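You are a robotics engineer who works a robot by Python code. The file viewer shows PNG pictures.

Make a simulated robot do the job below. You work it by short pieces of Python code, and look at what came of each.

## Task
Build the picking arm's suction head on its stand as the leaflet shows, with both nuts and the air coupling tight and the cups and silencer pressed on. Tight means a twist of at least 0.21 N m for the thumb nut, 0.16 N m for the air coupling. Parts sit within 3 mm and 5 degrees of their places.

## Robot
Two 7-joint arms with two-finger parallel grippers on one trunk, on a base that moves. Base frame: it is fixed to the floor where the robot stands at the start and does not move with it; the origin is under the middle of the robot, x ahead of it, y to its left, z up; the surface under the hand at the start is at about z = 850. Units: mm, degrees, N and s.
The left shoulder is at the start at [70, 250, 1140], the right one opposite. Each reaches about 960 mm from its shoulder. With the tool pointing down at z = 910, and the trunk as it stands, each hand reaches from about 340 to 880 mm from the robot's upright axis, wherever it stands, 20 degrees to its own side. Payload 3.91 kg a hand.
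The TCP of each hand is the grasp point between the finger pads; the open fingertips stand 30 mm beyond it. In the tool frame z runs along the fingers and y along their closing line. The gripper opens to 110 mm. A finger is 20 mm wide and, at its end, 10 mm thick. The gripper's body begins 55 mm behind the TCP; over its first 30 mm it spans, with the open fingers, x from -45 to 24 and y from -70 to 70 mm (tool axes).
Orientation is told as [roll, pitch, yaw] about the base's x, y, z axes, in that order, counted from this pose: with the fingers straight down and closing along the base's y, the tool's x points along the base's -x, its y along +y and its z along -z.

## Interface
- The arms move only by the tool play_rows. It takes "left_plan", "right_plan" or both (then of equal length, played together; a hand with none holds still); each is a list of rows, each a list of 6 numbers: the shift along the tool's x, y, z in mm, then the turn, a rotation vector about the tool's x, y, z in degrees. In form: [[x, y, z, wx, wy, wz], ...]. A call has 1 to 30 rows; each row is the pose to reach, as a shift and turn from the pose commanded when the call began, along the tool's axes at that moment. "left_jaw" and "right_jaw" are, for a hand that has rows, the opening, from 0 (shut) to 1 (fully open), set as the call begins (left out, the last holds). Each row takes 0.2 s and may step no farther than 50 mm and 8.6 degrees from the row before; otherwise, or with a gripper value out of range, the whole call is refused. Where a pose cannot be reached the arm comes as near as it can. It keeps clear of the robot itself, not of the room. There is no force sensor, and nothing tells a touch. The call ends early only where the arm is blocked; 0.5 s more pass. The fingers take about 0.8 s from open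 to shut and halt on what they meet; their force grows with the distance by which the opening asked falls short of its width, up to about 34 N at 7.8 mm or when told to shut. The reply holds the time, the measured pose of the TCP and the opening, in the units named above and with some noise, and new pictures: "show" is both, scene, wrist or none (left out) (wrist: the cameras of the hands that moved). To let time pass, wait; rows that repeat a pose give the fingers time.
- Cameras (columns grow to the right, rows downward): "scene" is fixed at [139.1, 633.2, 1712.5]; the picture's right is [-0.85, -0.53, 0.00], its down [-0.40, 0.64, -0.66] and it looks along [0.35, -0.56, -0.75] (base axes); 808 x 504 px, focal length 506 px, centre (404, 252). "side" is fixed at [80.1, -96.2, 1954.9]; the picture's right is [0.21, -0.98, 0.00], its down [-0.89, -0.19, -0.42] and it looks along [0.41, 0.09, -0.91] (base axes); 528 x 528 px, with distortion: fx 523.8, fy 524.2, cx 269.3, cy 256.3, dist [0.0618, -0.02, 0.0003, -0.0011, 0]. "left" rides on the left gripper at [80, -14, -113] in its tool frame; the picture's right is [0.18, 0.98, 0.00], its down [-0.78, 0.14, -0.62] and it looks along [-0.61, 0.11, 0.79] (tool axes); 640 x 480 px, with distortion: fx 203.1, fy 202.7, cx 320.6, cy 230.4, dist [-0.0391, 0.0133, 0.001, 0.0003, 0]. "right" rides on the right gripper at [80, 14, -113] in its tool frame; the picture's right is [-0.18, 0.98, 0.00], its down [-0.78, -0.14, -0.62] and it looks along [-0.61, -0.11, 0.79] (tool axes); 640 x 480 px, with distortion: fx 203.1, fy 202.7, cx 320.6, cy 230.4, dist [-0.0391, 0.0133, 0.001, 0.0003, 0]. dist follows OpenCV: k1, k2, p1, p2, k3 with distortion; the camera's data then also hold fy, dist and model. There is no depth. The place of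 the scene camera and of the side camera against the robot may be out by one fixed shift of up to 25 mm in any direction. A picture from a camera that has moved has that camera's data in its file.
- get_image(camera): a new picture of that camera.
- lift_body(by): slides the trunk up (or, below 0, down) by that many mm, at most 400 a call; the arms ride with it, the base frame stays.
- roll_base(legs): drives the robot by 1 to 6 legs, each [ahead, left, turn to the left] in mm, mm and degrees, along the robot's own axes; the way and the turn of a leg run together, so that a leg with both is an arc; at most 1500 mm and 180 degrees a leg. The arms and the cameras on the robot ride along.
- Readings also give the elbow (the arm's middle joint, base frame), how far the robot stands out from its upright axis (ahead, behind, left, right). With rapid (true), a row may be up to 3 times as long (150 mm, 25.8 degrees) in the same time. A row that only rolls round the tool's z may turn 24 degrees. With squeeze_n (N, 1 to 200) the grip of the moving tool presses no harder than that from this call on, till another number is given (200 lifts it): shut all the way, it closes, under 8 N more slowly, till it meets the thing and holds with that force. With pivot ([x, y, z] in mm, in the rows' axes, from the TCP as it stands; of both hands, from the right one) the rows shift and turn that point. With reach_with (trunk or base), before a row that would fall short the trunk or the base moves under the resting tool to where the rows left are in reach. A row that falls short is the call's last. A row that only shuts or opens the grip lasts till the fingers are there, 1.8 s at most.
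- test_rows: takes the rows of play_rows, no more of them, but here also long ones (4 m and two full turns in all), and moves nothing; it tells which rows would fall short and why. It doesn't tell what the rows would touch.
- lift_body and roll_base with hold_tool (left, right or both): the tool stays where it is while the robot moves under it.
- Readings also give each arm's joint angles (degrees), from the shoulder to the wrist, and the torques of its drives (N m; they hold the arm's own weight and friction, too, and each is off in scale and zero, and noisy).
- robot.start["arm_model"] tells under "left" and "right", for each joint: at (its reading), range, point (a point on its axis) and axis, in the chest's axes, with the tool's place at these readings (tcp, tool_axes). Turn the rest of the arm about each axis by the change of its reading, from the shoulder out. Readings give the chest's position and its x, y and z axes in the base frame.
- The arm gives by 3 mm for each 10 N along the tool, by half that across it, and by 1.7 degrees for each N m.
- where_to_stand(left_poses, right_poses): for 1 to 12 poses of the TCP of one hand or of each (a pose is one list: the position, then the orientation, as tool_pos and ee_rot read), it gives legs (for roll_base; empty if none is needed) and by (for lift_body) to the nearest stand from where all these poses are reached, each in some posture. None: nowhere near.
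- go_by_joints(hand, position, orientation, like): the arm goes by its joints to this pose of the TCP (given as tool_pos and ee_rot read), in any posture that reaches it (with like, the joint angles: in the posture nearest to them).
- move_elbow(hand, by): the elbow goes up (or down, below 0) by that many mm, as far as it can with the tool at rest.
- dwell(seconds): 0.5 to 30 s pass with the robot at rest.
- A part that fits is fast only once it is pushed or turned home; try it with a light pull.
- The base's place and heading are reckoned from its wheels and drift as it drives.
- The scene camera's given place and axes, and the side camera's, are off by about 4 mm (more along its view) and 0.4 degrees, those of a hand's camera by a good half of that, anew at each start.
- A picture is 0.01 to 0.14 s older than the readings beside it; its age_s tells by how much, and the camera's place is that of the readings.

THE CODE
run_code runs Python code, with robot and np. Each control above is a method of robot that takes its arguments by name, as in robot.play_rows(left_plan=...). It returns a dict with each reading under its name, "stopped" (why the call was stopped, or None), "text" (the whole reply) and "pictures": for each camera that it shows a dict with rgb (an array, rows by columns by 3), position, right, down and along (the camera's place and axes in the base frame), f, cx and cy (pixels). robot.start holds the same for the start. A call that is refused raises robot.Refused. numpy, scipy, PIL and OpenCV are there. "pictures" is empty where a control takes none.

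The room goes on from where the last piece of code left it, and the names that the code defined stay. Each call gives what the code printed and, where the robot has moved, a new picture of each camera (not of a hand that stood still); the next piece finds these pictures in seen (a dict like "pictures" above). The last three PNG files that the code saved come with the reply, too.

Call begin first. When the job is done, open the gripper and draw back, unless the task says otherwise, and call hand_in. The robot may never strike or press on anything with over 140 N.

Request:
begin()

```text
The code runs in /workdir/runs/start0.
time: 0.0
left_tool_pos: [644.8, 135.2, 1241.0]
left_ee_rot: [0.1, 0.2, 0.0]
left_width: 109.8
left_joint angles: [109.8, 23.0, -76.7, 70.9, 101.4, -115.2, 52.7]
left_joint torques: [28.77, -1.07, 8.77, -0.42, -0.39, 0.15, 0.17]
left_elbow: [418.5, 389.4, 1270.1]
right_tool_pos: [431.9, -335.7, 1121.7]
right_ee_rot: [0.0, 0.1, 0.1]
right_width: 110.0
right_joint angles: [90.6, 66.9, -60.0, 122.4, 107.6, -115.2, 59.5]
right_joint torques: [14.16, -1.6, 8.25, -1.78, 0.47, -0.07, -0.07]
right_elbow: [242.0, -611.0, 1152.0]
trunk travel left (down, up): [-575.0, 365.0]
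robot x, y, heading: [0.7, 2.1, -0.1]
stands out: [702.0, 290.0, 469.0, 693.0]
chest position: [4.5, -0.9, 1138.7]
chest axes: [[1.0, 0.0, -0.0038], [0.0, 1.0, 0.0009], [0.0038, -0.0009, 1.0]]
at 0 s; pictures: scene, right, left, side
```

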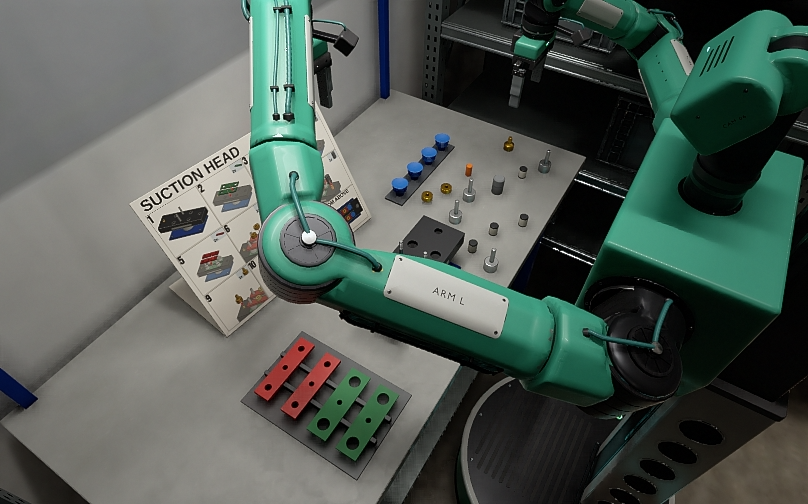

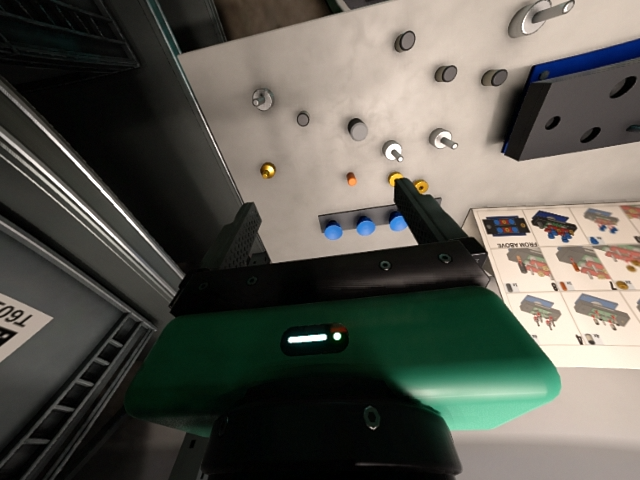

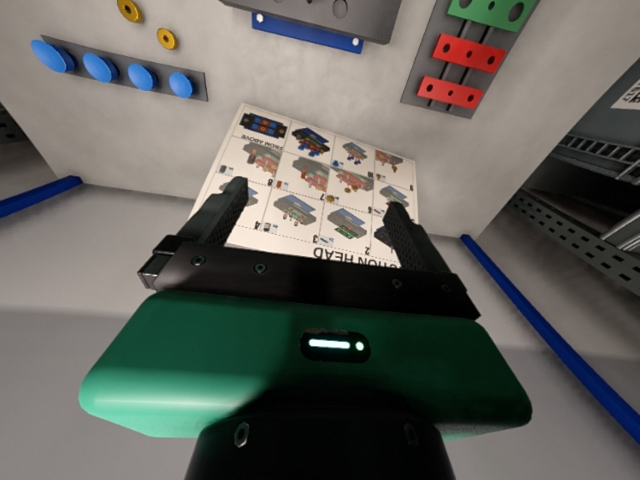

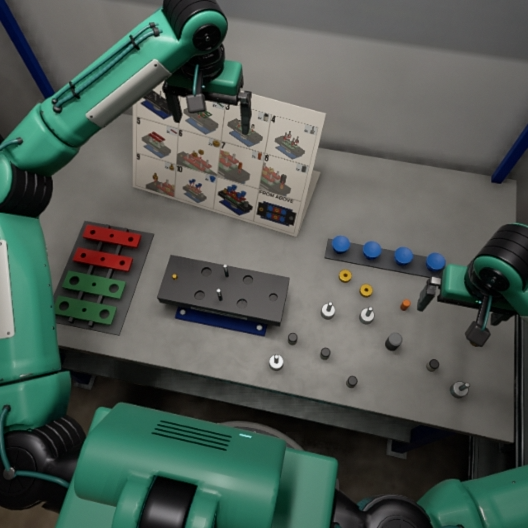

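```python
import cv2, numpy as np, json, time
from PIL import Image
print(robot.start.keys())
for k,v in robot.start.items():
    if k not in('pictures',): print(k, v)
for k,p in robot.start['pictures'].items():
    print(k,{a:b for a,b in p.items() if a!='rgb'})
P=robot.start['pictures']
def crop(p,x0,y0,x1,y1,s,name,rot=False):
    im=p['rgb'] if isinstance(p,dict) else p
    im=im[y0:y1,x0:x1]
    im=cv2.resize(im,None,fx=s,fy=s,interpolation=cv2.INTER_CUBIC)
    if rot: im=im[::-1,::-1]
    Image.fromarray(np.ascontiguousarray(im)).save(name)
crop(P['side'],120,80,340,250,5,'a.png')
crop(P['left'],180,90,440,280,5,'b.png',True)
crop(P['side'],40,200,500,420,3,'c.png')
```

```text
dict_keys(['stopped', 'text', 'time', 'left_tool_pos', 'left_ee_rot', 'left_width', 'left_joint angles', 'left_joint torques', 'left_elbow', 'right_tool_pos', 'right_ee_rot', 'right_width', 'right_joint angles', 'right_joint torques', 'right_elbow', 'trunk travel left (down, up)', 'robot x, y, heading', 'stands out', 'chest position', 'chest axes', 'pictures', 'arm_model'])
stopped None
text time: 0.0
left_tool_pos: [644.8, 135.2, 1241.0]
left_ee_rot: [0.1, 0.2, 0.0]
left_width: 109.8
left_joint angles: [109.8, 23.0, -76.7, 70.9, 101.4, -115.2, 52.7]
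left_joint torques: [28.77, -1.07, 8.77, -0.42, -0.39, 0.15, 0.17]
left_elbow: [418.5, 389.4, 1270.1]
right_tool_pos: [431.9, -335.7, 1121.7]
right_ee_rot: [0.0, 0.1, 0.1]
right_width: 110.0
right_joint angles: [90.6, 66.9, -60.0, 122.4, 107.6, -115.2, 59.5]
right_joint torques: [14.16, -1.6, 8.25, -1.78, 0.47, -0.07, -0.07]
right_elbow: [242.0, -611.0, 1152.0]
trunk travel left (down, up): [-575.0, 365.0]
robot x, y, heading: [0.7, 2.1, -0.1]
stands out: [702.0, 290.0, 469.0, 693.0]
chest position: [4.5, -0.9, 1138.7]
chest axes: [[1.0, 0.0, -0.0038], [0.0, 1.0, 0.0009], [0.0038, -0.0009, 1.0]]
time 0.0
left_tool_pos [644.8, 135.2, 1241.0]
left_ee_rot [0.1, 0.2, 0.0]
left_width 109.8
left_joint angles [109.8, 23.0, -76.7, 70.9, 101.4, -115.2, 52.7]
left_joint torques [28.77, -1.07, 8.77, -0.42, -0.39, 0.15, 0.17]
left_elbow [418.5, 389.4, 1270.1]
right_tool_pos [431.9, -335.7, 1121.7]
right_ee_rot [0.0, 0.1, 0.1]
right_width 110.0
right_joint angles [90.6, 66.9, -60.0, 122.4, 107.6, -115.2, 59.5]
right_joint torques [14.16, -1.6, 8.25, -1.78, 0.47, -0.07, -0.07]
right_elbow [242.0, -611.0, 1152.0]
trunk travel left (down, up) [-575.0, 365.0]
robot x, y, heading [0.7, 2.1, -0.1]
stands out [702.0, 290.0, 469.0, 693.0]
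chest position [4.5, -0.9, 1138.7]
chest axes [[1.0, 0.0, -0.0038], [0.0, 1.0, 0.0009], [0.0038, -0.0009, 1.0]]
arm_model {'left': {'at': [109.76, 23.04, -76.7, 70.94, 101.44, -115.24, 52.68], 'range': [[-66.0, 170.0], [-23.0, 147.0], [-147.0, 147.0], [2.0, 144.0], [-164.0, 164.0], [-115.0, 115.0], [-172.0, 172.0]], 'point': [[65.7, 175.5, 0.4], [65.7, 251.1, 0.3], [169.4, 298.1, 38.0], [417.2, 389.8, 132.9], [496.4, 318.0, 187.6], [633.9, 137.3, 295.9], [634.2, 137.2, 240.9]], 'axis': [[0.0, -1.0, 0.0009], [-0.3416, 0.0009, 0.9398], [-0.8649, -0.3916, -0.314], [0.4171, -0.2125, -0.8837], [-0.5464, 0.7184, -0.4306], [-0.7946, -0.6071, -0.0046], [-0.0064, 0.0009, 1.0]], 'slides': [False, False, False, False, False, False, False], 'tcp': [635.1, 137.1, 105.9], 'tool_axes': [[-1.0, -0.0011, -0.0064], [-0.0011, 1.0, -0.0009], [0.0064, -0.0009, -1.0]]}, 'right': {'at': [90.6, 66.89, -60.03, 122.38, 107.57, -115.18, 59.5], 'range': [[-66.0, 170.0], [-23.0, 147.0], [-147.0, 147.0], [2.0, 144.0], [-164.0, 164.0], [-115.0, 115.0], [-172.0, 172.0]], 'point': [[65.6, -173.3, 0.7], [65.6, -248.9, 0.8], [112.8, -359.3, 1.6], [238.4, -610.0, 13.6], [307.6, -529.5, 69.8], [422.5, -333.2, 177.4], [422.8, -333.3, 122.4]], 'axis': [[0.0, -1.0, 0.0009], [0.0143, -0.0009, -0.9999], [0.3925, -0.9197, 0.0065], [-0.4717, -0.1953, 0.8599], [0.4565, 0.7802, 0.4276], [0.8616, -0.5076, 0.0062], [0.0066, -0.0011, -1.0]], 'slides': [False, False, False, False, False, False, False], 'tcp': [423.7, -333.4, -12.6], 'tool_axes': [[-1.0, 0.0001, -0.0066], [0.0001, 1.0, -0.0011], [0.0066, -0.0011, -1.0]]}}
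scene {'position': array([ 139.1,  633.2, 1712.5]), 'right': array([-0.8497, -0.5272,  0.    ]), 'down': array([-0.3972,  0.6403, -0.6574]), 'along': array([ 0.3466, -0.5586, -0.7535]), 'f': 506.1, 'cx': 404.0, 'cy': 252.0, 'age_s': 0.074}
right {'position': array([ 352. , -319.7, 1233.6]), 'right': array([ 1.782e-01,  9.840e-01, -7.000e-04]), 'down': array([ 0.7765, -0.1402,  0.6144]), 'along': array([ 0.6044, -0.11  , -0.789 ]), 'f': 203.1, 'cx': 320.6, 'cy': 230.4, 'fy': 202.7, 'dist': array([-0.0391,  0.0133,  0.001 ,  0.0003,  0.    ]), 'model': 'radial', 'age_s': 0.094}
left {'position': array([ 565.3,  119.5, 1355.6]), 'right': array([-1.786e-01,  9.839e-01, -3.000e-04]), 'down': array([0.7762, 0.1411, 0.6145]), 'along': array([ 0.6047,  0.1095, -0.7889]), 'f': 203.1, 'cx': 320.6, 'cy': 230.4, 'fy': 202.7, 'dist': array([-0.0391,  0.0133,  0.001 ,  0.0003,  0.    ]), 'model': 'radial', 'age_s': 0.08}
side {'position': array([  80.1,  -96.2, 1954.9]), 'right': array([ 0.2054, -0.9787,  0.    ]), 'down': array([-0.8877, -0.1863, -0.4211]), 'along': array([ 0.4121,  0.0865, -0.907 ]), 'f': 523.8, 'cx': 269.3, 'cy': 256.3, 'fy': 524.2, 'dist': array([ 0.0618, -0.02  ,  0.0003, -0.0011,  0.    ]), 'model': 'radial', 'age_s': 0.079}
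at 0 s; pictures: a.png, b.png, c.png
```

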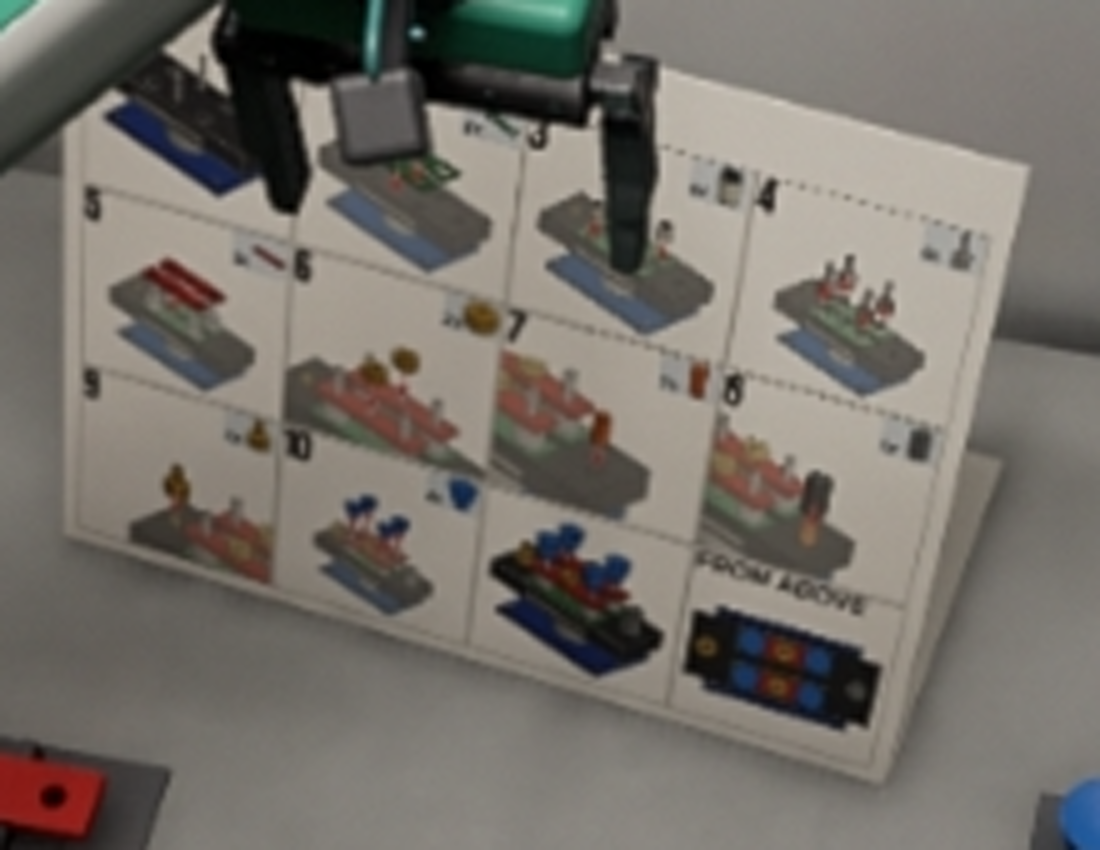

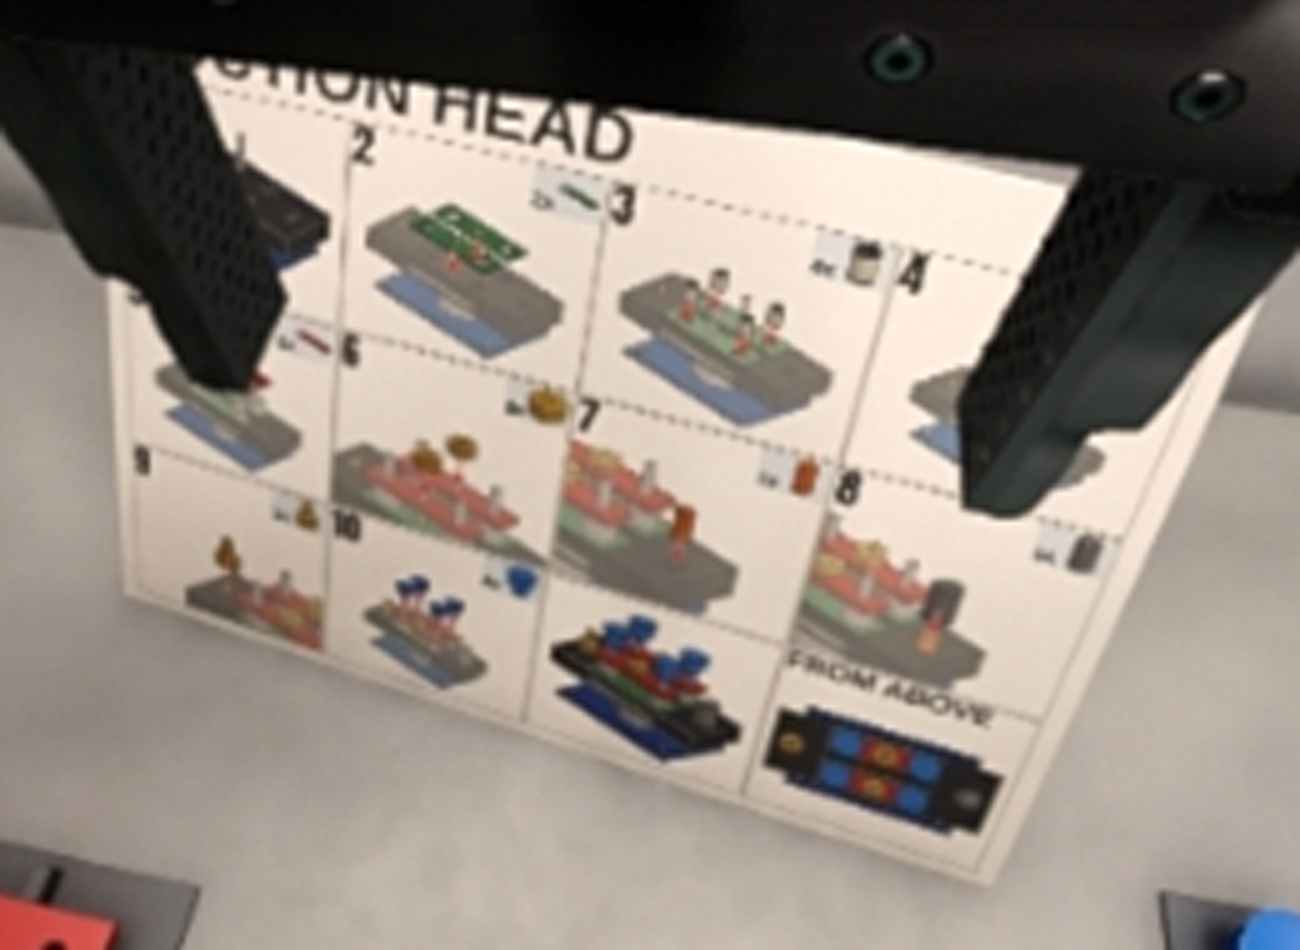

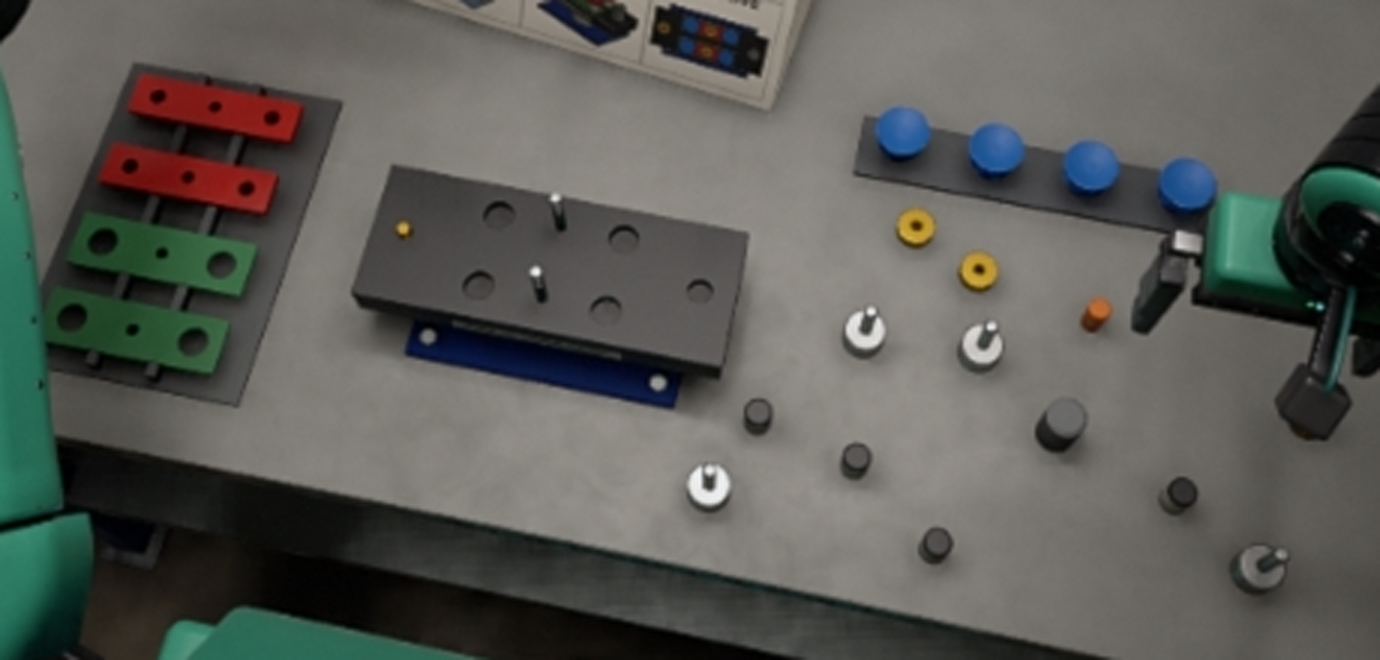

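```python
from scipy.spatial.transform import Rotation as Rot
from scipy.optimize import least_squares
R0=np.diag([-1.,1,-1])
def rpy2R(r): return Rot.from_euler('xyz',r,degrees=True).as_matrix()@R0
def R2rpy(R): return Rot.from_matrix(R@R0.T).as_euler('xyz',degrees=True)
def Kof(p): return np.array([[p['f'],0,p['cx']],[0,p.get('fy',p['f']),p['cy']],[0,0,1.]])
def Dof(p): return np.array(p.get('dist',np.zeros(5)),float)
def Rc(p): return np.array([p['right'],p['down'],p['along']],float)
def ray(p,uv):
    u=cv2.undistortPointsIter(np.array([[uv]],float),Kof(p),Dof(p),None,None,(3,50,1e-9))[0,0]
    d=Rc(p).T@np.array([u[0],u[1],1.]); return np.array(p['position'],float),d/np.linalg.norm(d)
def onz(p,uv,z):
    o,d=ray(p,uv); return o+d*(z-o[2])/d[2]
def proj(p,X):
    X=np.atleast_2d(np.array(X,float)); c=(X-np.array(p['position']))@Rc(p).T
    uv,_=cv2.projectPoints(c,np.zeros(3),np.zeros(3),Kof(p),Dof(p)); return uv[:,0]
def tri(obs):
    A=np.zeros((3,3));b=np.zeros(3);rs=[]
    for p,uv in obs:
        o,d=ray(p,uv);M=np.eye(3)-np.outer(d,d);A+=M;b+=M@o;rs.append((o,M))
    X=np.linalg.solve(A,b);return X,[round(float(np.linalg.norm(M@(X-o))),2) for o,M in rs]
np.set_printoptions(precision=2,suppress=True,linewidth=160)
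S=P['side'];C=P['scene']
def sc(x,y): return (40+(x+.5)/3-.5,200+(y+.5)/3-.5)
print('leaflet BR',tri([(S,(120+882/5,80+782/5)),(P['left'],(440-990/5,280-885/5)),(C,(371,216))]))
print('leaflet BL',tri([(S,(120+64/5,80+535/5)),(P['left'],(440-125/5,280-598/5)),(C,(227,337))]))
print('leaflet TR',tri([(S,(120+1030/5,80+165/5)),(C,(316,103))]))
print('nut1',tri([(S,sc(916,226)),(P['left'],(167,38)),(C,(427,196))]))
print('nut2',tri([(S,sc(979,270)),(P['left'],(128,9)),(C,(446,187))]))
print('cup1',tri([(S,sc(903,130)),(P['left'],(181,85)),(C,(399,183))]))
print('stand corner',tri([(S,sc(748,234)),(P['right'],(520,160)),(C,(424,215))]))
print('stand corner2',tri([(S,sc(722,367)),(P['right'],(550,82)),(C,(465,233))]))
print('tray',tri([(S,sc(342,101)),(P['left'],(401,101)),(C,(303,331))]))
print('red hole',tri([(S,sc(272,118)),(P['left'],(431,89)),(C,(300,348))]))
```

```text
leaflet BR (array([640.19, -38.45, 873.13]), [7.64, 7.29, 8.55])
leaflet BL (array([690.03, 371.94, 871.82]), [5.56, 4.62, 9.37])
leaflet TR (array([ 790.45,  -63.16, 1118.7 ]), [2.14, 2.14])
nut1 (array([ 562.66, -163.13,  876.97]), [5.72, 8.03, 7.66])
nut2 (array([ 538.12, -213.99,  878.02]), [5.71, 7.58, 8.34])
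cup1 (array([ 626.66, -140.29,  904.11]), [6.48, 8.52, 9.21])
stand corner (array([503.86, -48.85, 941.83]), [3.18, 5.11, 8.07])
stand corner2 (array([407.41, -51.22, 938.9 ]), [3.93, 2.42, 6.33])
tray (array([578.32, 285.67, 872.84]), [5.38, 2.92, 5.79])
red hole (array([547.31, 326.1 , 893.18]), [7.58, 2.67, 7.06])
at 0 s; pictures: none, as the robot has not moved
```

```python
CMD={h:[np.array(robot.start[h+'_tool_pos'],float),rpy2R(robot.start[h+'_ee_rot'])] for h in('left','right')}
LAST=dict(robot.start)
def meas(h,r=None):
    r=r or LAST; return np.array(r[h+'_tool_pos'],float),rpy2R(r[h+'_ee_rot'])
def sync(h): CMD[h]=list(meas(h))
def interp(p0,Ra,p1,Rb,step,rstep):
    rv=Rot.from_matrix(Ra.T@Rb).as_rotvec()
    n=max(1,int(np.ceil(max(np.linalg.norm(p1-p0)/step,np.degrees(np.linalg.norm(rv))/rstep)-1e-6)))
    return [(p0+(p1-p0)*i/n,Ra@Rot.from_rotvec(rv*i/n).as_matrix()) for i in range(1,n+1)]
def torows(h,poses):
    p0,Ra=CMD[h]
    return [[float(v) for v in list(Ra.T@(p-p0))+list(Rot.from_matrix(Ra.T@R).as_rotvec(degrees=True))] for p,R in poses]
def play(h,poses,jaw=None,show=None,quiet=False,**kw):
    global LAST
    for i in range(0,len(poses),30):
        ch=poses[i:i+30]
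        a={h+'_plan':torows(h,ch)}
        if jaw is not None: a[h+'_jaw']=float(np.clip(jaw/110.,0,1))
        if show and i+30>=len(poses): a['show']=show
        r=robot.play_rows(**a,**kw); LAST=r
        CMD[h]=[ch[-1][0].copy(),ch[-1][1].copy()]
        if r['stopped']:
            print('STOPPED',r['stopped']); print(r['text']); sync(h); raise RuntimeError('stopped')
    if not quiet: st(h)
    return r
def st(h):
    p,R=meas(h); e=p-CMD[h][0]; er=Rot.from_matrix(R@CMD[h][1].T).as_rotvec(degrees=True)
    print(h[0],'t',LAST['time'],'pos',p,'rpy',np.array(LAST[h+'_ee_rot']),'err',e,er,'w',LAST[h+'_width'])
def path(h,wps,step=35,rstep=7):
    p,R=CMD[h];out=[]
    for w in wps:
        q=np.array(w[0],float) if w[0] is not None else p
        Q=R if w[1] is None else (np.array(w[1]) if np.shape(w[1])==(3,3) else rpy2R(w[1]))
        out+=interp(p,R,q,Q,step,rstep);p,R=q,Q
    return out
def go(h,pos=None,rpy=None,jaw=None,step=35,rstep=7,**kw):
    return play(h,path(h,[(pos,rpy)],step,rstep),jaw=jaw,**kw)
def rel(h,d,**kw): return go(h,CMD[h][0]+np.array(d,float),**kw)
def test(h,wps):
    r=robot.test_rows(**{h+'_plan':torows(h,[ (np.array(w[0],float),rpy2R(w[1])) for w in wps])}); print(r['text'])
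def img(c): return robot.get_image(camera=c)['pictures'][c]
CAMOFF={'left':np.array([80,-14,-113.]),'right':np.array([80,14,-113.])}
test('left',[([640,150,1180],[0,-45,-7])])
```

```text
every row is in reach
at 0 s; pictures: scene, side
```

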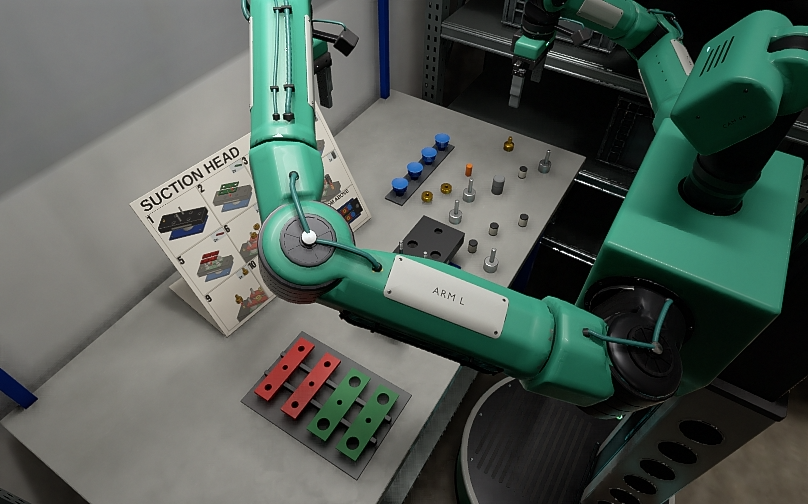

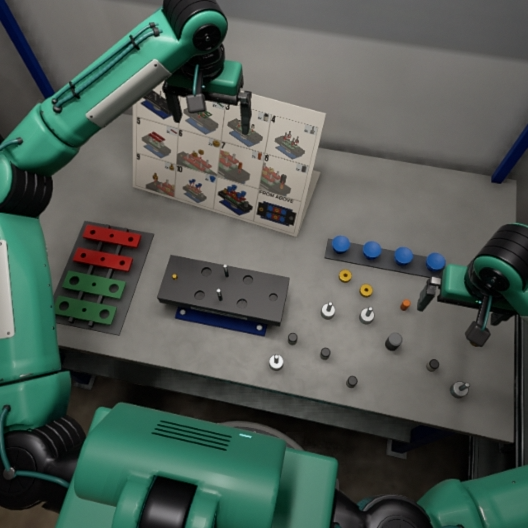

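```python
r=go('left',[675,175,1130],[0,-50,-7])
L1=img('left')
Image.fromarray(np.ascontiguousarray(cv2.resize(L1['rgb'],None,fx=2,fy=2,interpolation=cv2.INTER_CUBIC)[::-1,::-1])).save('a.png')
print(r['text'])
```

```text
l t 2.9 pos [ 673.7  174.6 1130.8] rpy [  0.1 -50.2  -6.8] err [-1.3 -0.4  0.8] [ 0.04 -0.21  0.28] w 109.8
time: 2.9
left_tool_pos: [673.7, 174.6, 1130.8]
left_ee_rot: [0.1, -50.2, -6.8]
left_width: 109.8
left_joint angles: [98.1, 45.2, -82.9, 110.7, 56.1, -74.4, 62.3]
left_joint torques: [24.34, -1.45, 9.98, -0.63, -1.18, 0.55, 0.22]
left_elbow: [362.9, 520.2, 1186.3]
right_tool_pos: [432.0, -335.3, 1121.7]
right_ee_rot: [0.1, 0.1, 0.1]
right_width: 110.0
right_joint angles: [90.3, 67.0, -60.2, 122.5, 107.3, -114.9, 59.4]
right_joint torques: [14.39, -1.42, 8.35, -2.27, 0.36, -0.08, -0.01]
right_elbow: [242.2, -611.0, 1152.1]
left joints allow a turn about the tool's z of: [260.0, -180.0]
trunk travel left (down, up): [-575.0, 365.0]
robot x, y, heading: [0.7, 2.1, -0.1]
stands out: [710.0, 290.0, 592.0, 693.0]
chest position: [4.2, 0.7, 1142.4]
chest axes: [[1.0, 0.0, -0.0034], [0.0, 1.0, 0.0005], [0.0034, -0.0005, 1.0]]
at 3 s; pictures: scene, left, side, a.png
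```

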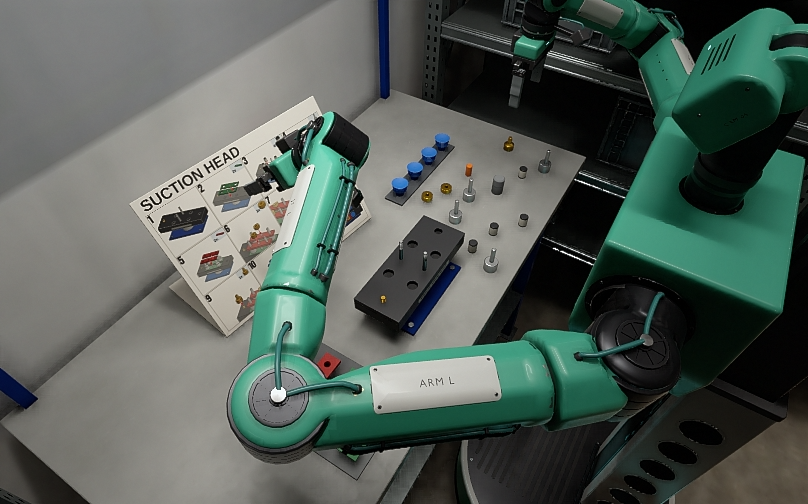

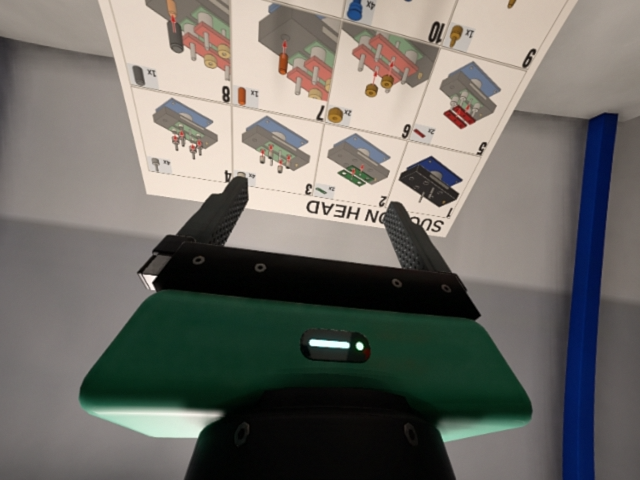

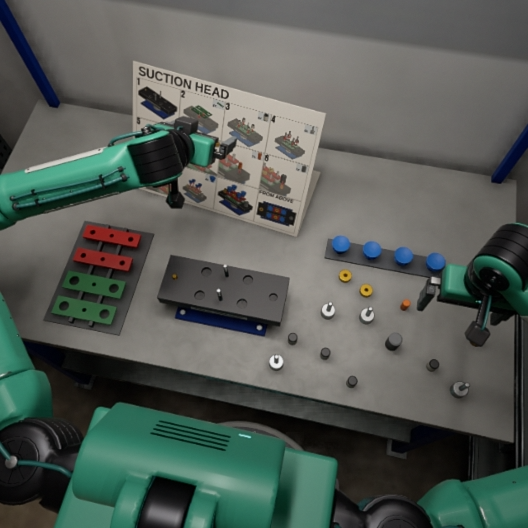

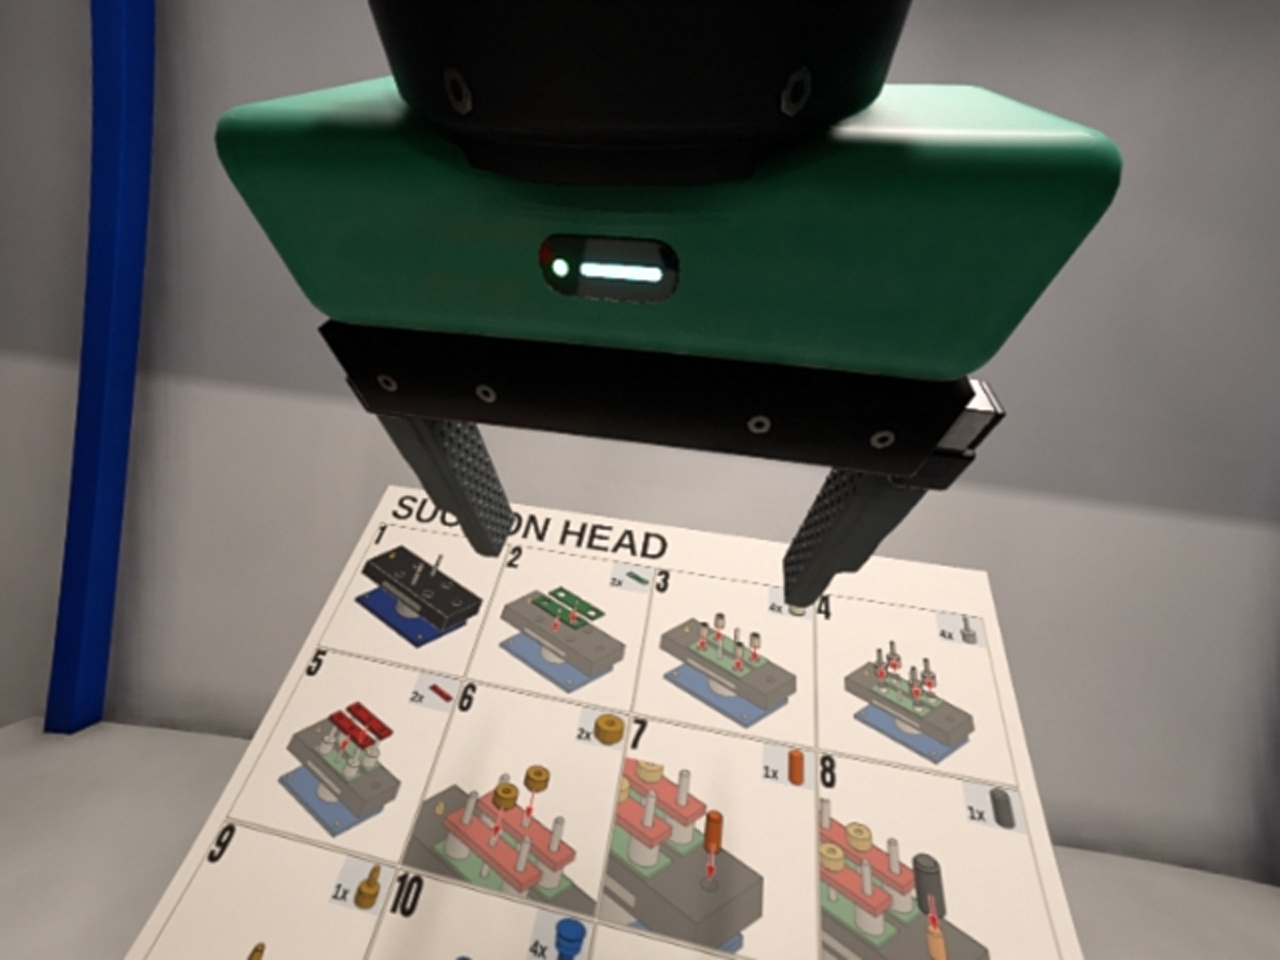

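```python
L0=P['left']
def f2(x,y): return (639-((x+.5)/2-.5),479-((y+.5)/2-.5))
def fb(x,y): return (439-((x+.5)/5-.5),279-((y+.5)/5-.5))
pts=[]
for a,b in [((656,568),(610,181)),((630,716),(574,396)),((457,680),(339,335)),((818,751),(838,467)),((397,871),(331,507))]:
    X,e=tri([(L1,f2(*a)),(L0,fb(*b))]);pts.append(X);print(X,e)
pts=np.array(pts);c=pts.mean(0);n=np.linalg.svd(pts-c)[2][2];n*=np.sign(n[2]);print(c,n)
```

```text
[ 800.37  156.45 1087.07] [0.11, 0.11]
[ 755.63  162.31 1010.64] [0.57, 0.57]
[ 764.52  262.39 1012.65] [2.68, 2.68]
[ 743.18   60.46 1011.28] [0.3, 0.3]
[723.59 267.26 933.87] [1.48, 1.48]
[ 757.46  181.77 1011.1 ] [-0.86  0.09  0.5 ]
at 3 s; pictures: none, as the robot has not moved
```

```python
O=np.array([800.4,156.4,1087.]);nn=np.array([-0.86,0.095,0.5]);nn/=np.linalg.norm(nn)
uu=np.cross([0,0,1.],nn);uu/=np.linalg.norm(uu);vv=np.cross(uu,nn);print(uu,vv)
def rect(p,O,u,v,u0,u1,v0,v1,s):
    U,V=np.meshgrid(np.arange(u0,u1,1/s),np.arange(v0,v1,1/s))
    X=O+U[...,None]*u+V[...,None]*v
    c=(X-np.array(p['position']))@Rc(p).T
    x=c[...,0]/c[...,2];y=c[...,1]/c[...,2];k1,k2,p1,p2,k3=Dof(p);r2=x*x+y*y
    f=1+k1*r2+k2*r2*r2+k3*r2**3
    xd=x*f+2*p1*x*y+p2*(r2+2*x*x);yd=y*f+p1*(r2+2*y*y)+2*p2*x*y
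    K=Kof(p)
    return cv2.remap(p['rgb'],(xd*K[0,0]+K[0,2]).astype('f4'),(yd*K[1,1]+K[1,2]).astype('f4'),cv2.INTER_CUBIC)
def save(a,n): Image.fromarray(np.ascontiguousarray(a)).save(n)
Rl=rpy2R([0,-60,-6.3]);LV={}
for row,col in [(0,-1),(0,1),(1,1),(1,-1),(2,-1),(2,1)]:
    ctr=O+uu*103*col+vv*(44+89*row)
    cam=ctr+nn*182-vv*(22 if row<2 else 28)
    tcp=cam-Rl@CAMOFF['left']
    go('left',tcp,Rl); robot.dwell(seconds=0.5)
    LV[row,col]=img('left')
for row in range(3):
    save(np.hstack([rect(LV[row,c],O,uu,vv,103*c-106,103*c+106,89*row-4,89*row+93,4.2) for c in(-1,1)]),'abc'[row]+'.png')
```

```text
[-0.11 -0.99  0.  ] [-0.5   0.05 -0.87]
l t 4.8 pos [ 782.5  277.6 1171.7] rpy [ -0.1 -60.1  -6.3] err [-0.2   1.52 -0.1 ] [-0.06 -0.09 -0.09] w 109.8
l t 7.1 pos [ 756.6   71.7 1173.8] rpy [ -0.1 -60.1  -6.3] err [-3.49  0.38  2.  ] [-0.06 -0.09 -0.09] w 109.8
l t 9.3 pos [ 715.    77.2 1096. ] rpy [  0.  -60.   -6.4] err [-0.83  0.99  1.26] [ 0.   0.  -0.1] w 109.8
l t 12.2 pos [ 737.1  282.1 1096.6] rpy [ -0.1 -60.1  -6.2] err [-1.34  1.14  1.86] [-0.06 -0.09  0.01] w 109.8
l t 13.9 pos [ 695.5  286.2 1023.3] rpy [ -0.1 -60.1  -6.2] err [-1.67  0.68  0.43] [-0.06 -0.09  0.01] w 109.8
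l t 16.2 pos [ 674.    81.6 1023.9] rpy [ -0.1 -60.3  -6.3] err [-0.55  0.83  1.03] [-0.08 -0.29 -0.09] w 109.8
at 17 s; pictures: scene, left, side, a.png, b.png, c.png
```

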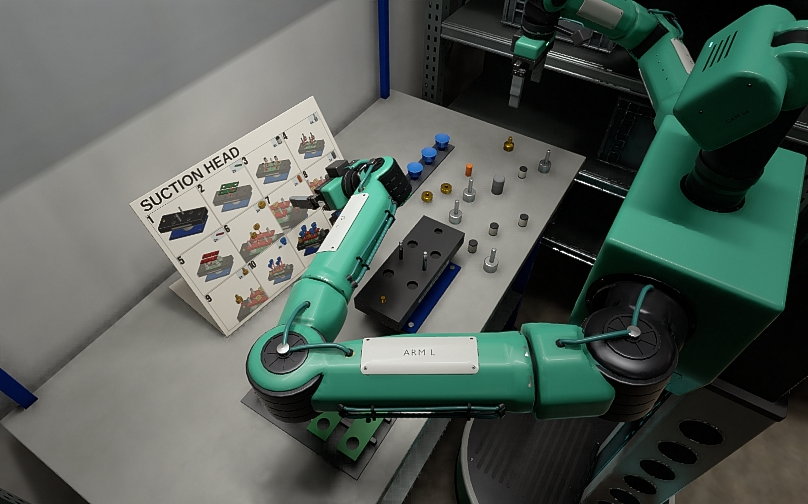

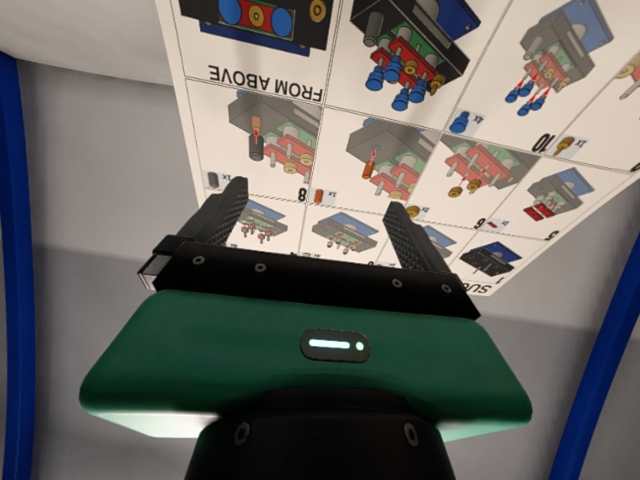

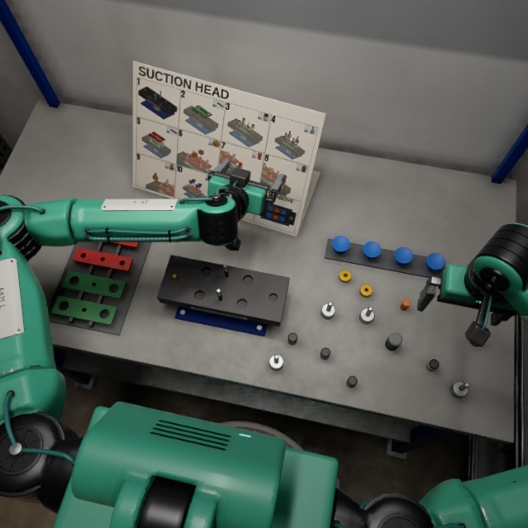

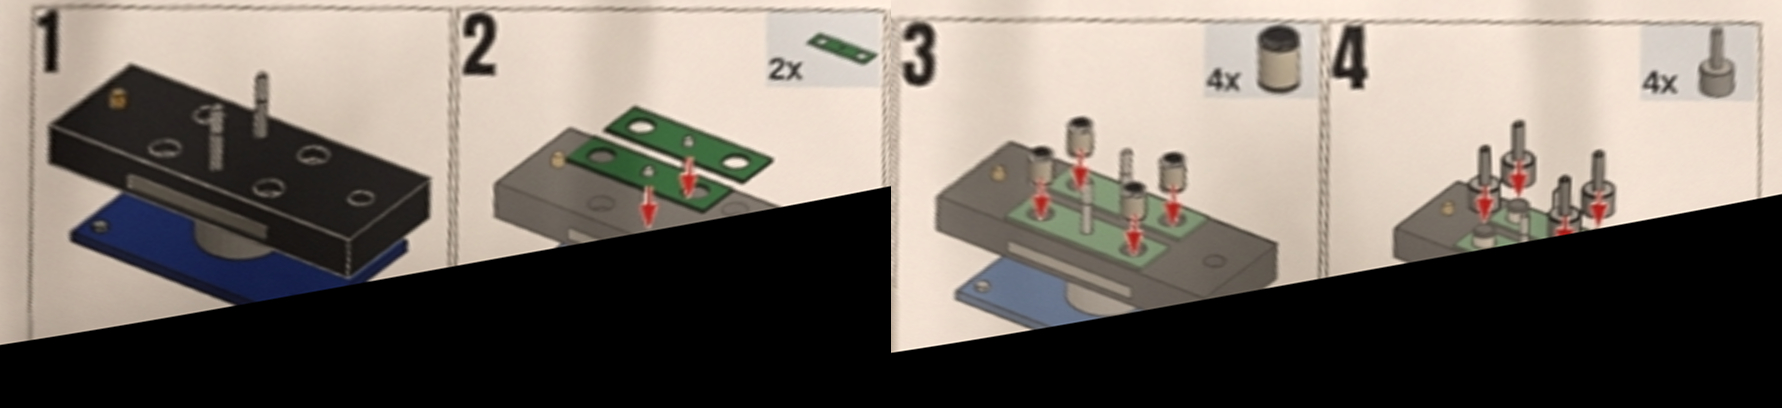

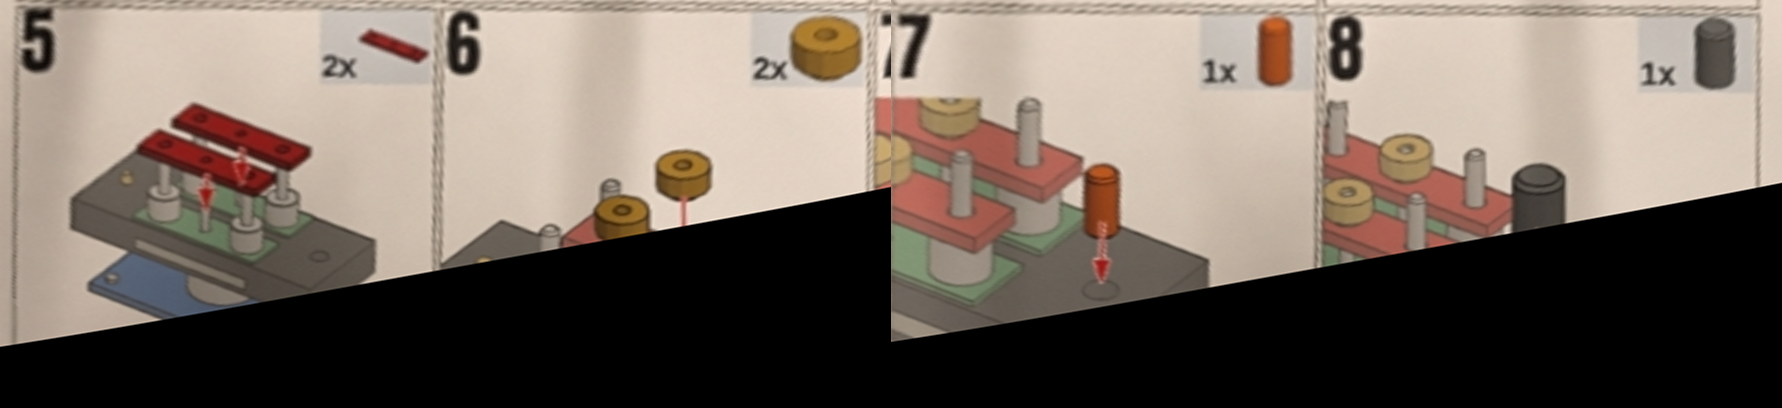

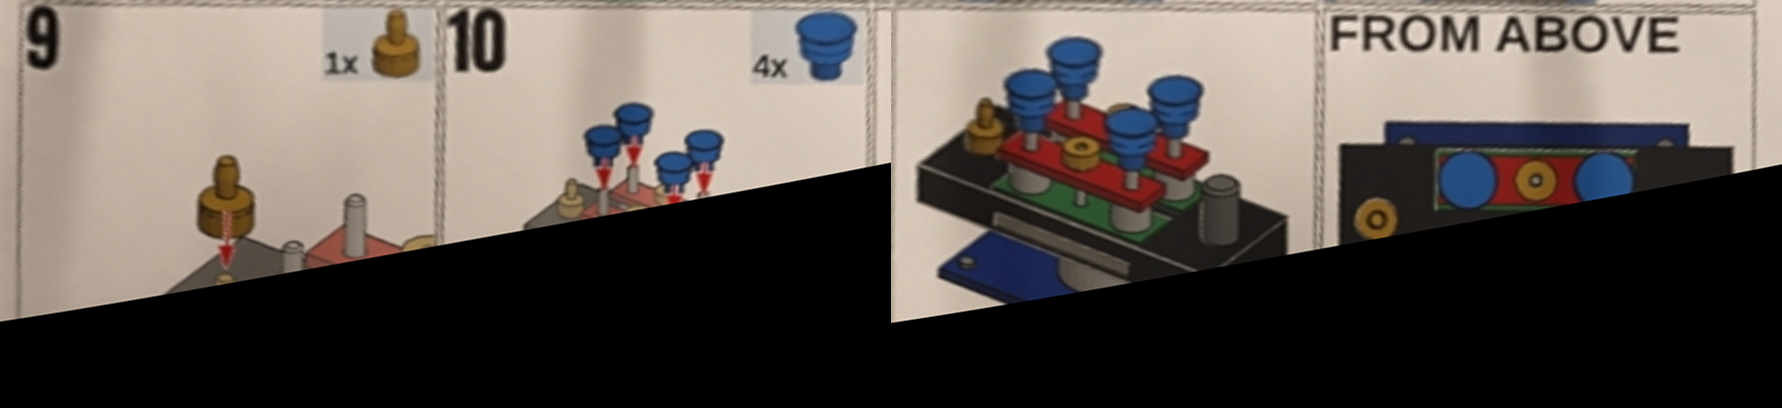

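```python
for row in range(2):
    save(np.hstack([rect(LV[row+1,c],O,uu,vv,103*c-106,103*c+106,89*row-4,89*row+93,4.2) for c in(-1,1)]),'abc'[row]+'.png')
Rl2=rpy2R([0,-35,-6.3])
for col in (1,-1):
    ctr=O+uu*103*col+vv*(44+89*2)
    cam=ctr+nn*200-vv*20
    tcp=cam-Rl2@CAMOFF['left']; print(tcp,(tcp+30*Rl2[:,2]-O)@nn)
    go('left',tcp,Rl2); robot.dwell(seconds=0.5)
    LV[3,col]=img('left')
save(np.hstack([rect(LV[3,c],O,uu,vv,103*c-106,103*c+106,89*2-4,89*2+93,4.2) for c in(-1,1)]),'c.png')
```

```text
[647.61  83.74 965.49] 36.594102671395376
l t 18.5 pos [647.1  83.4 964.1] rpy [ -0.1 -35.6  -6.3] err [-0.51 -0.34 -1.39] [-0.15 -0.59 -0.06] w 109.8
[670.23 288.5  965.49] 36.594102671395305
l t 21.1 pos [669.6 290.  966.6] rpy [ -0.2 -35.6  -6.3] err [-0.63  1.5   1.11] [-0.23 -0.58 -0.12] w 109.8
at 22 s; pictures: scene, left, side, a.png, b.png, c.png
```

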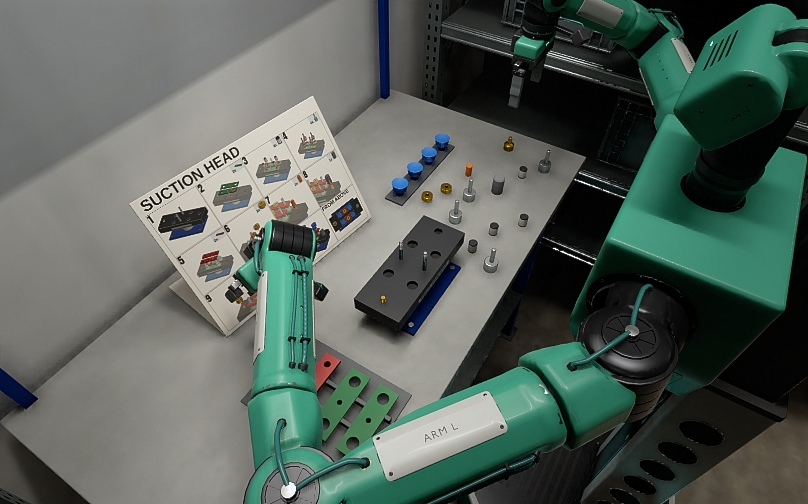

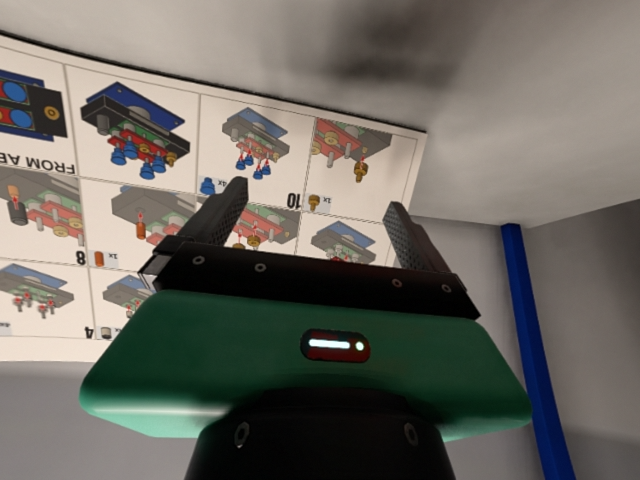

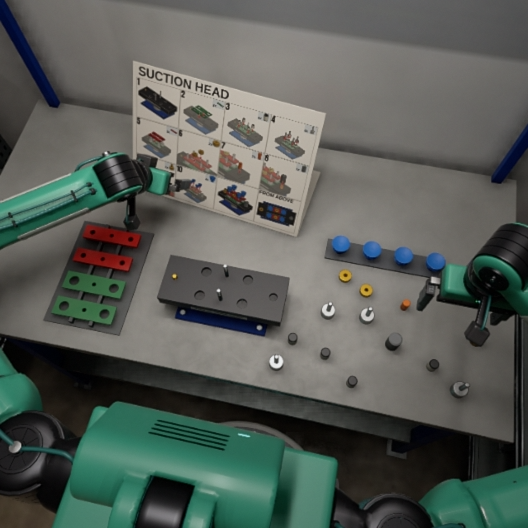

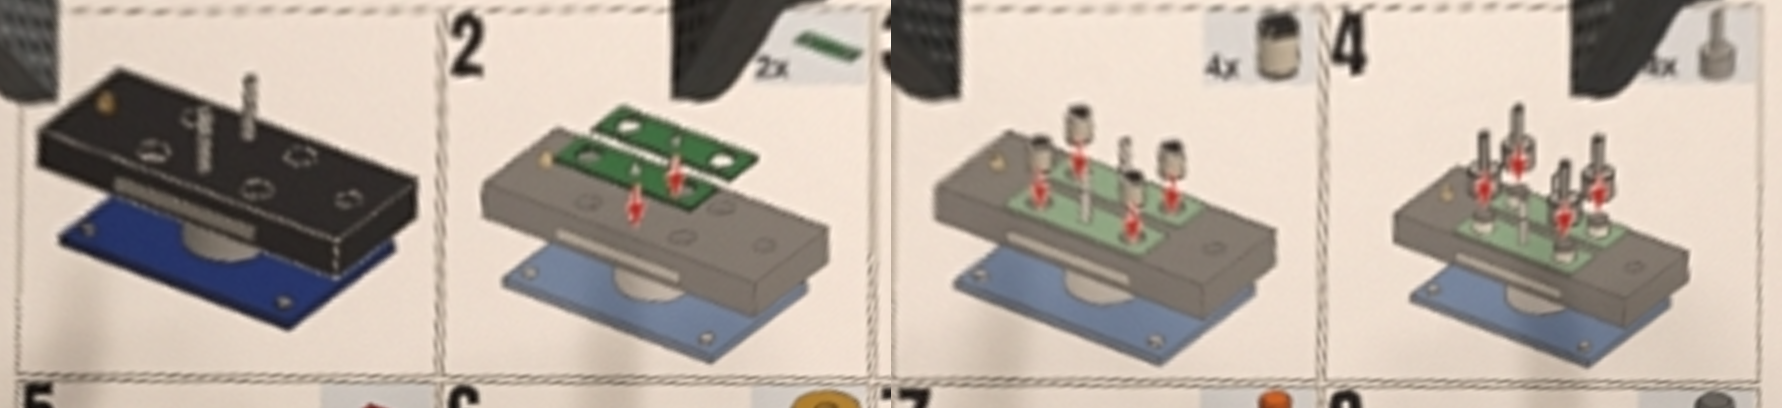

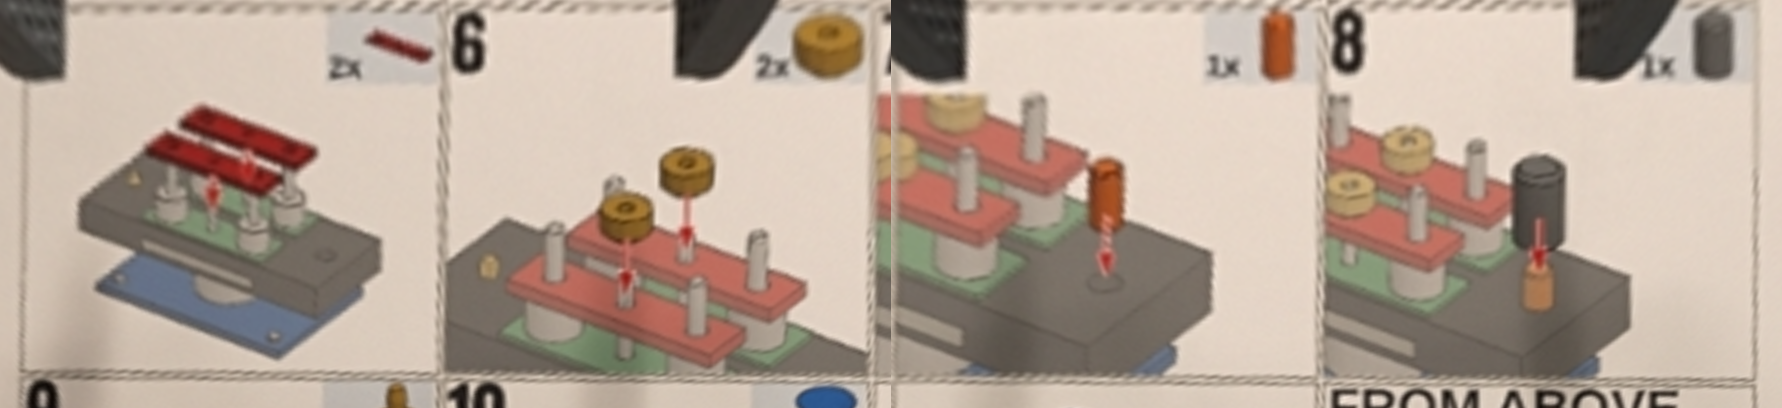

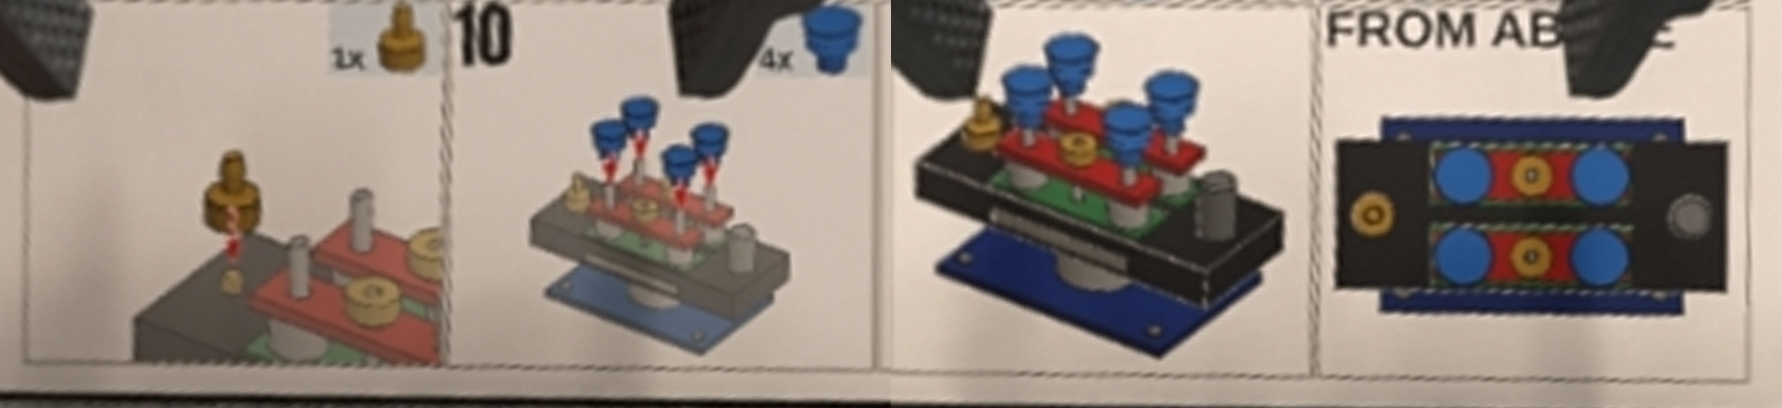

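```python
def shot(h,n=1):
    robot.dwell(seconds=0.5)
    global LAST
    ps=[];pos=[];rp=[]
    for i in range(n):
        r=robot.get_image(camera=h);ps.append(r['pictures'][h])
    p=dict(ps[-1])
    if n>1:
        p['rgb']=np.mean([q['rgb'] for q in ps],0).round().astype('u1')
        for k in('position','right','down','along'): p[k]=np.mean([q[k] for q in ps],0)
    p['hand']=h;p['raw']=[{k:v for k,v in q.items() if k!='rgb'} for q in ps]
    p['r']={k:v for k,v in r.items() if k!='pictures'}
    return p
go('left',[600,300,1050],[0,0,0])
go('left',[520,380,1000],[0,0,0])
A1=shot('left',4)
print(A1['r']); 
for q in A1['raw']: print(q['position'],q['along'],np.round(q['along'],4).tolist())
go('left',[500,120,1040],[0,0,0])
A2=shot('left',4)
crop(A1,120,0,520,280,3.5,'a.png',True);crop(A2,120,0,520,280,3.5,'b.png',True)
```

```text
l t 23.4 pos [ 597.8  300.3 1051.7] rpy [-0.1  0.  -0.1] err [-2.2  0.3  1.7] [-0.1  0.  -0.1] w 109.8
l t 24.6 pos [517.2 381.2 999.7] rpy [-0.1 -0.1  0. ] err [-2.8  1.2 -0.3] [-0.1 -0.1 -0. ] w 109.8
{'stopped': None, 'text': 'taken', 'taken': ''}
[ 438.7  366.2 1114.3] [ 0.61  0.11 -0.79] [0.6058, 0.1106, -0.7879]
[ 438.7  366.2 1114.3] [ 0.61  0.11 -0.79] [0.6058, 0.1106, -0.7879]
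[ 438.7  366.2 1114.3] [ 0.61  0.11 -0.79] [0.6058, 0.1106, -0.7879]
[ 438.7  366.2 1114.3] [ 0.61  0.11 -0.79] [0.6058, 0.1106, -0.7879]
l t 27.2 pos [ 498.9  119.6 1040. ] rpy [ 0.  -0.1  0.1] err [-1.1 -0.4  0. ] [ 0.  -0.1  0.1] w 109.8
at 28 s; pictures: scene, left, side, a.png, b.png
```

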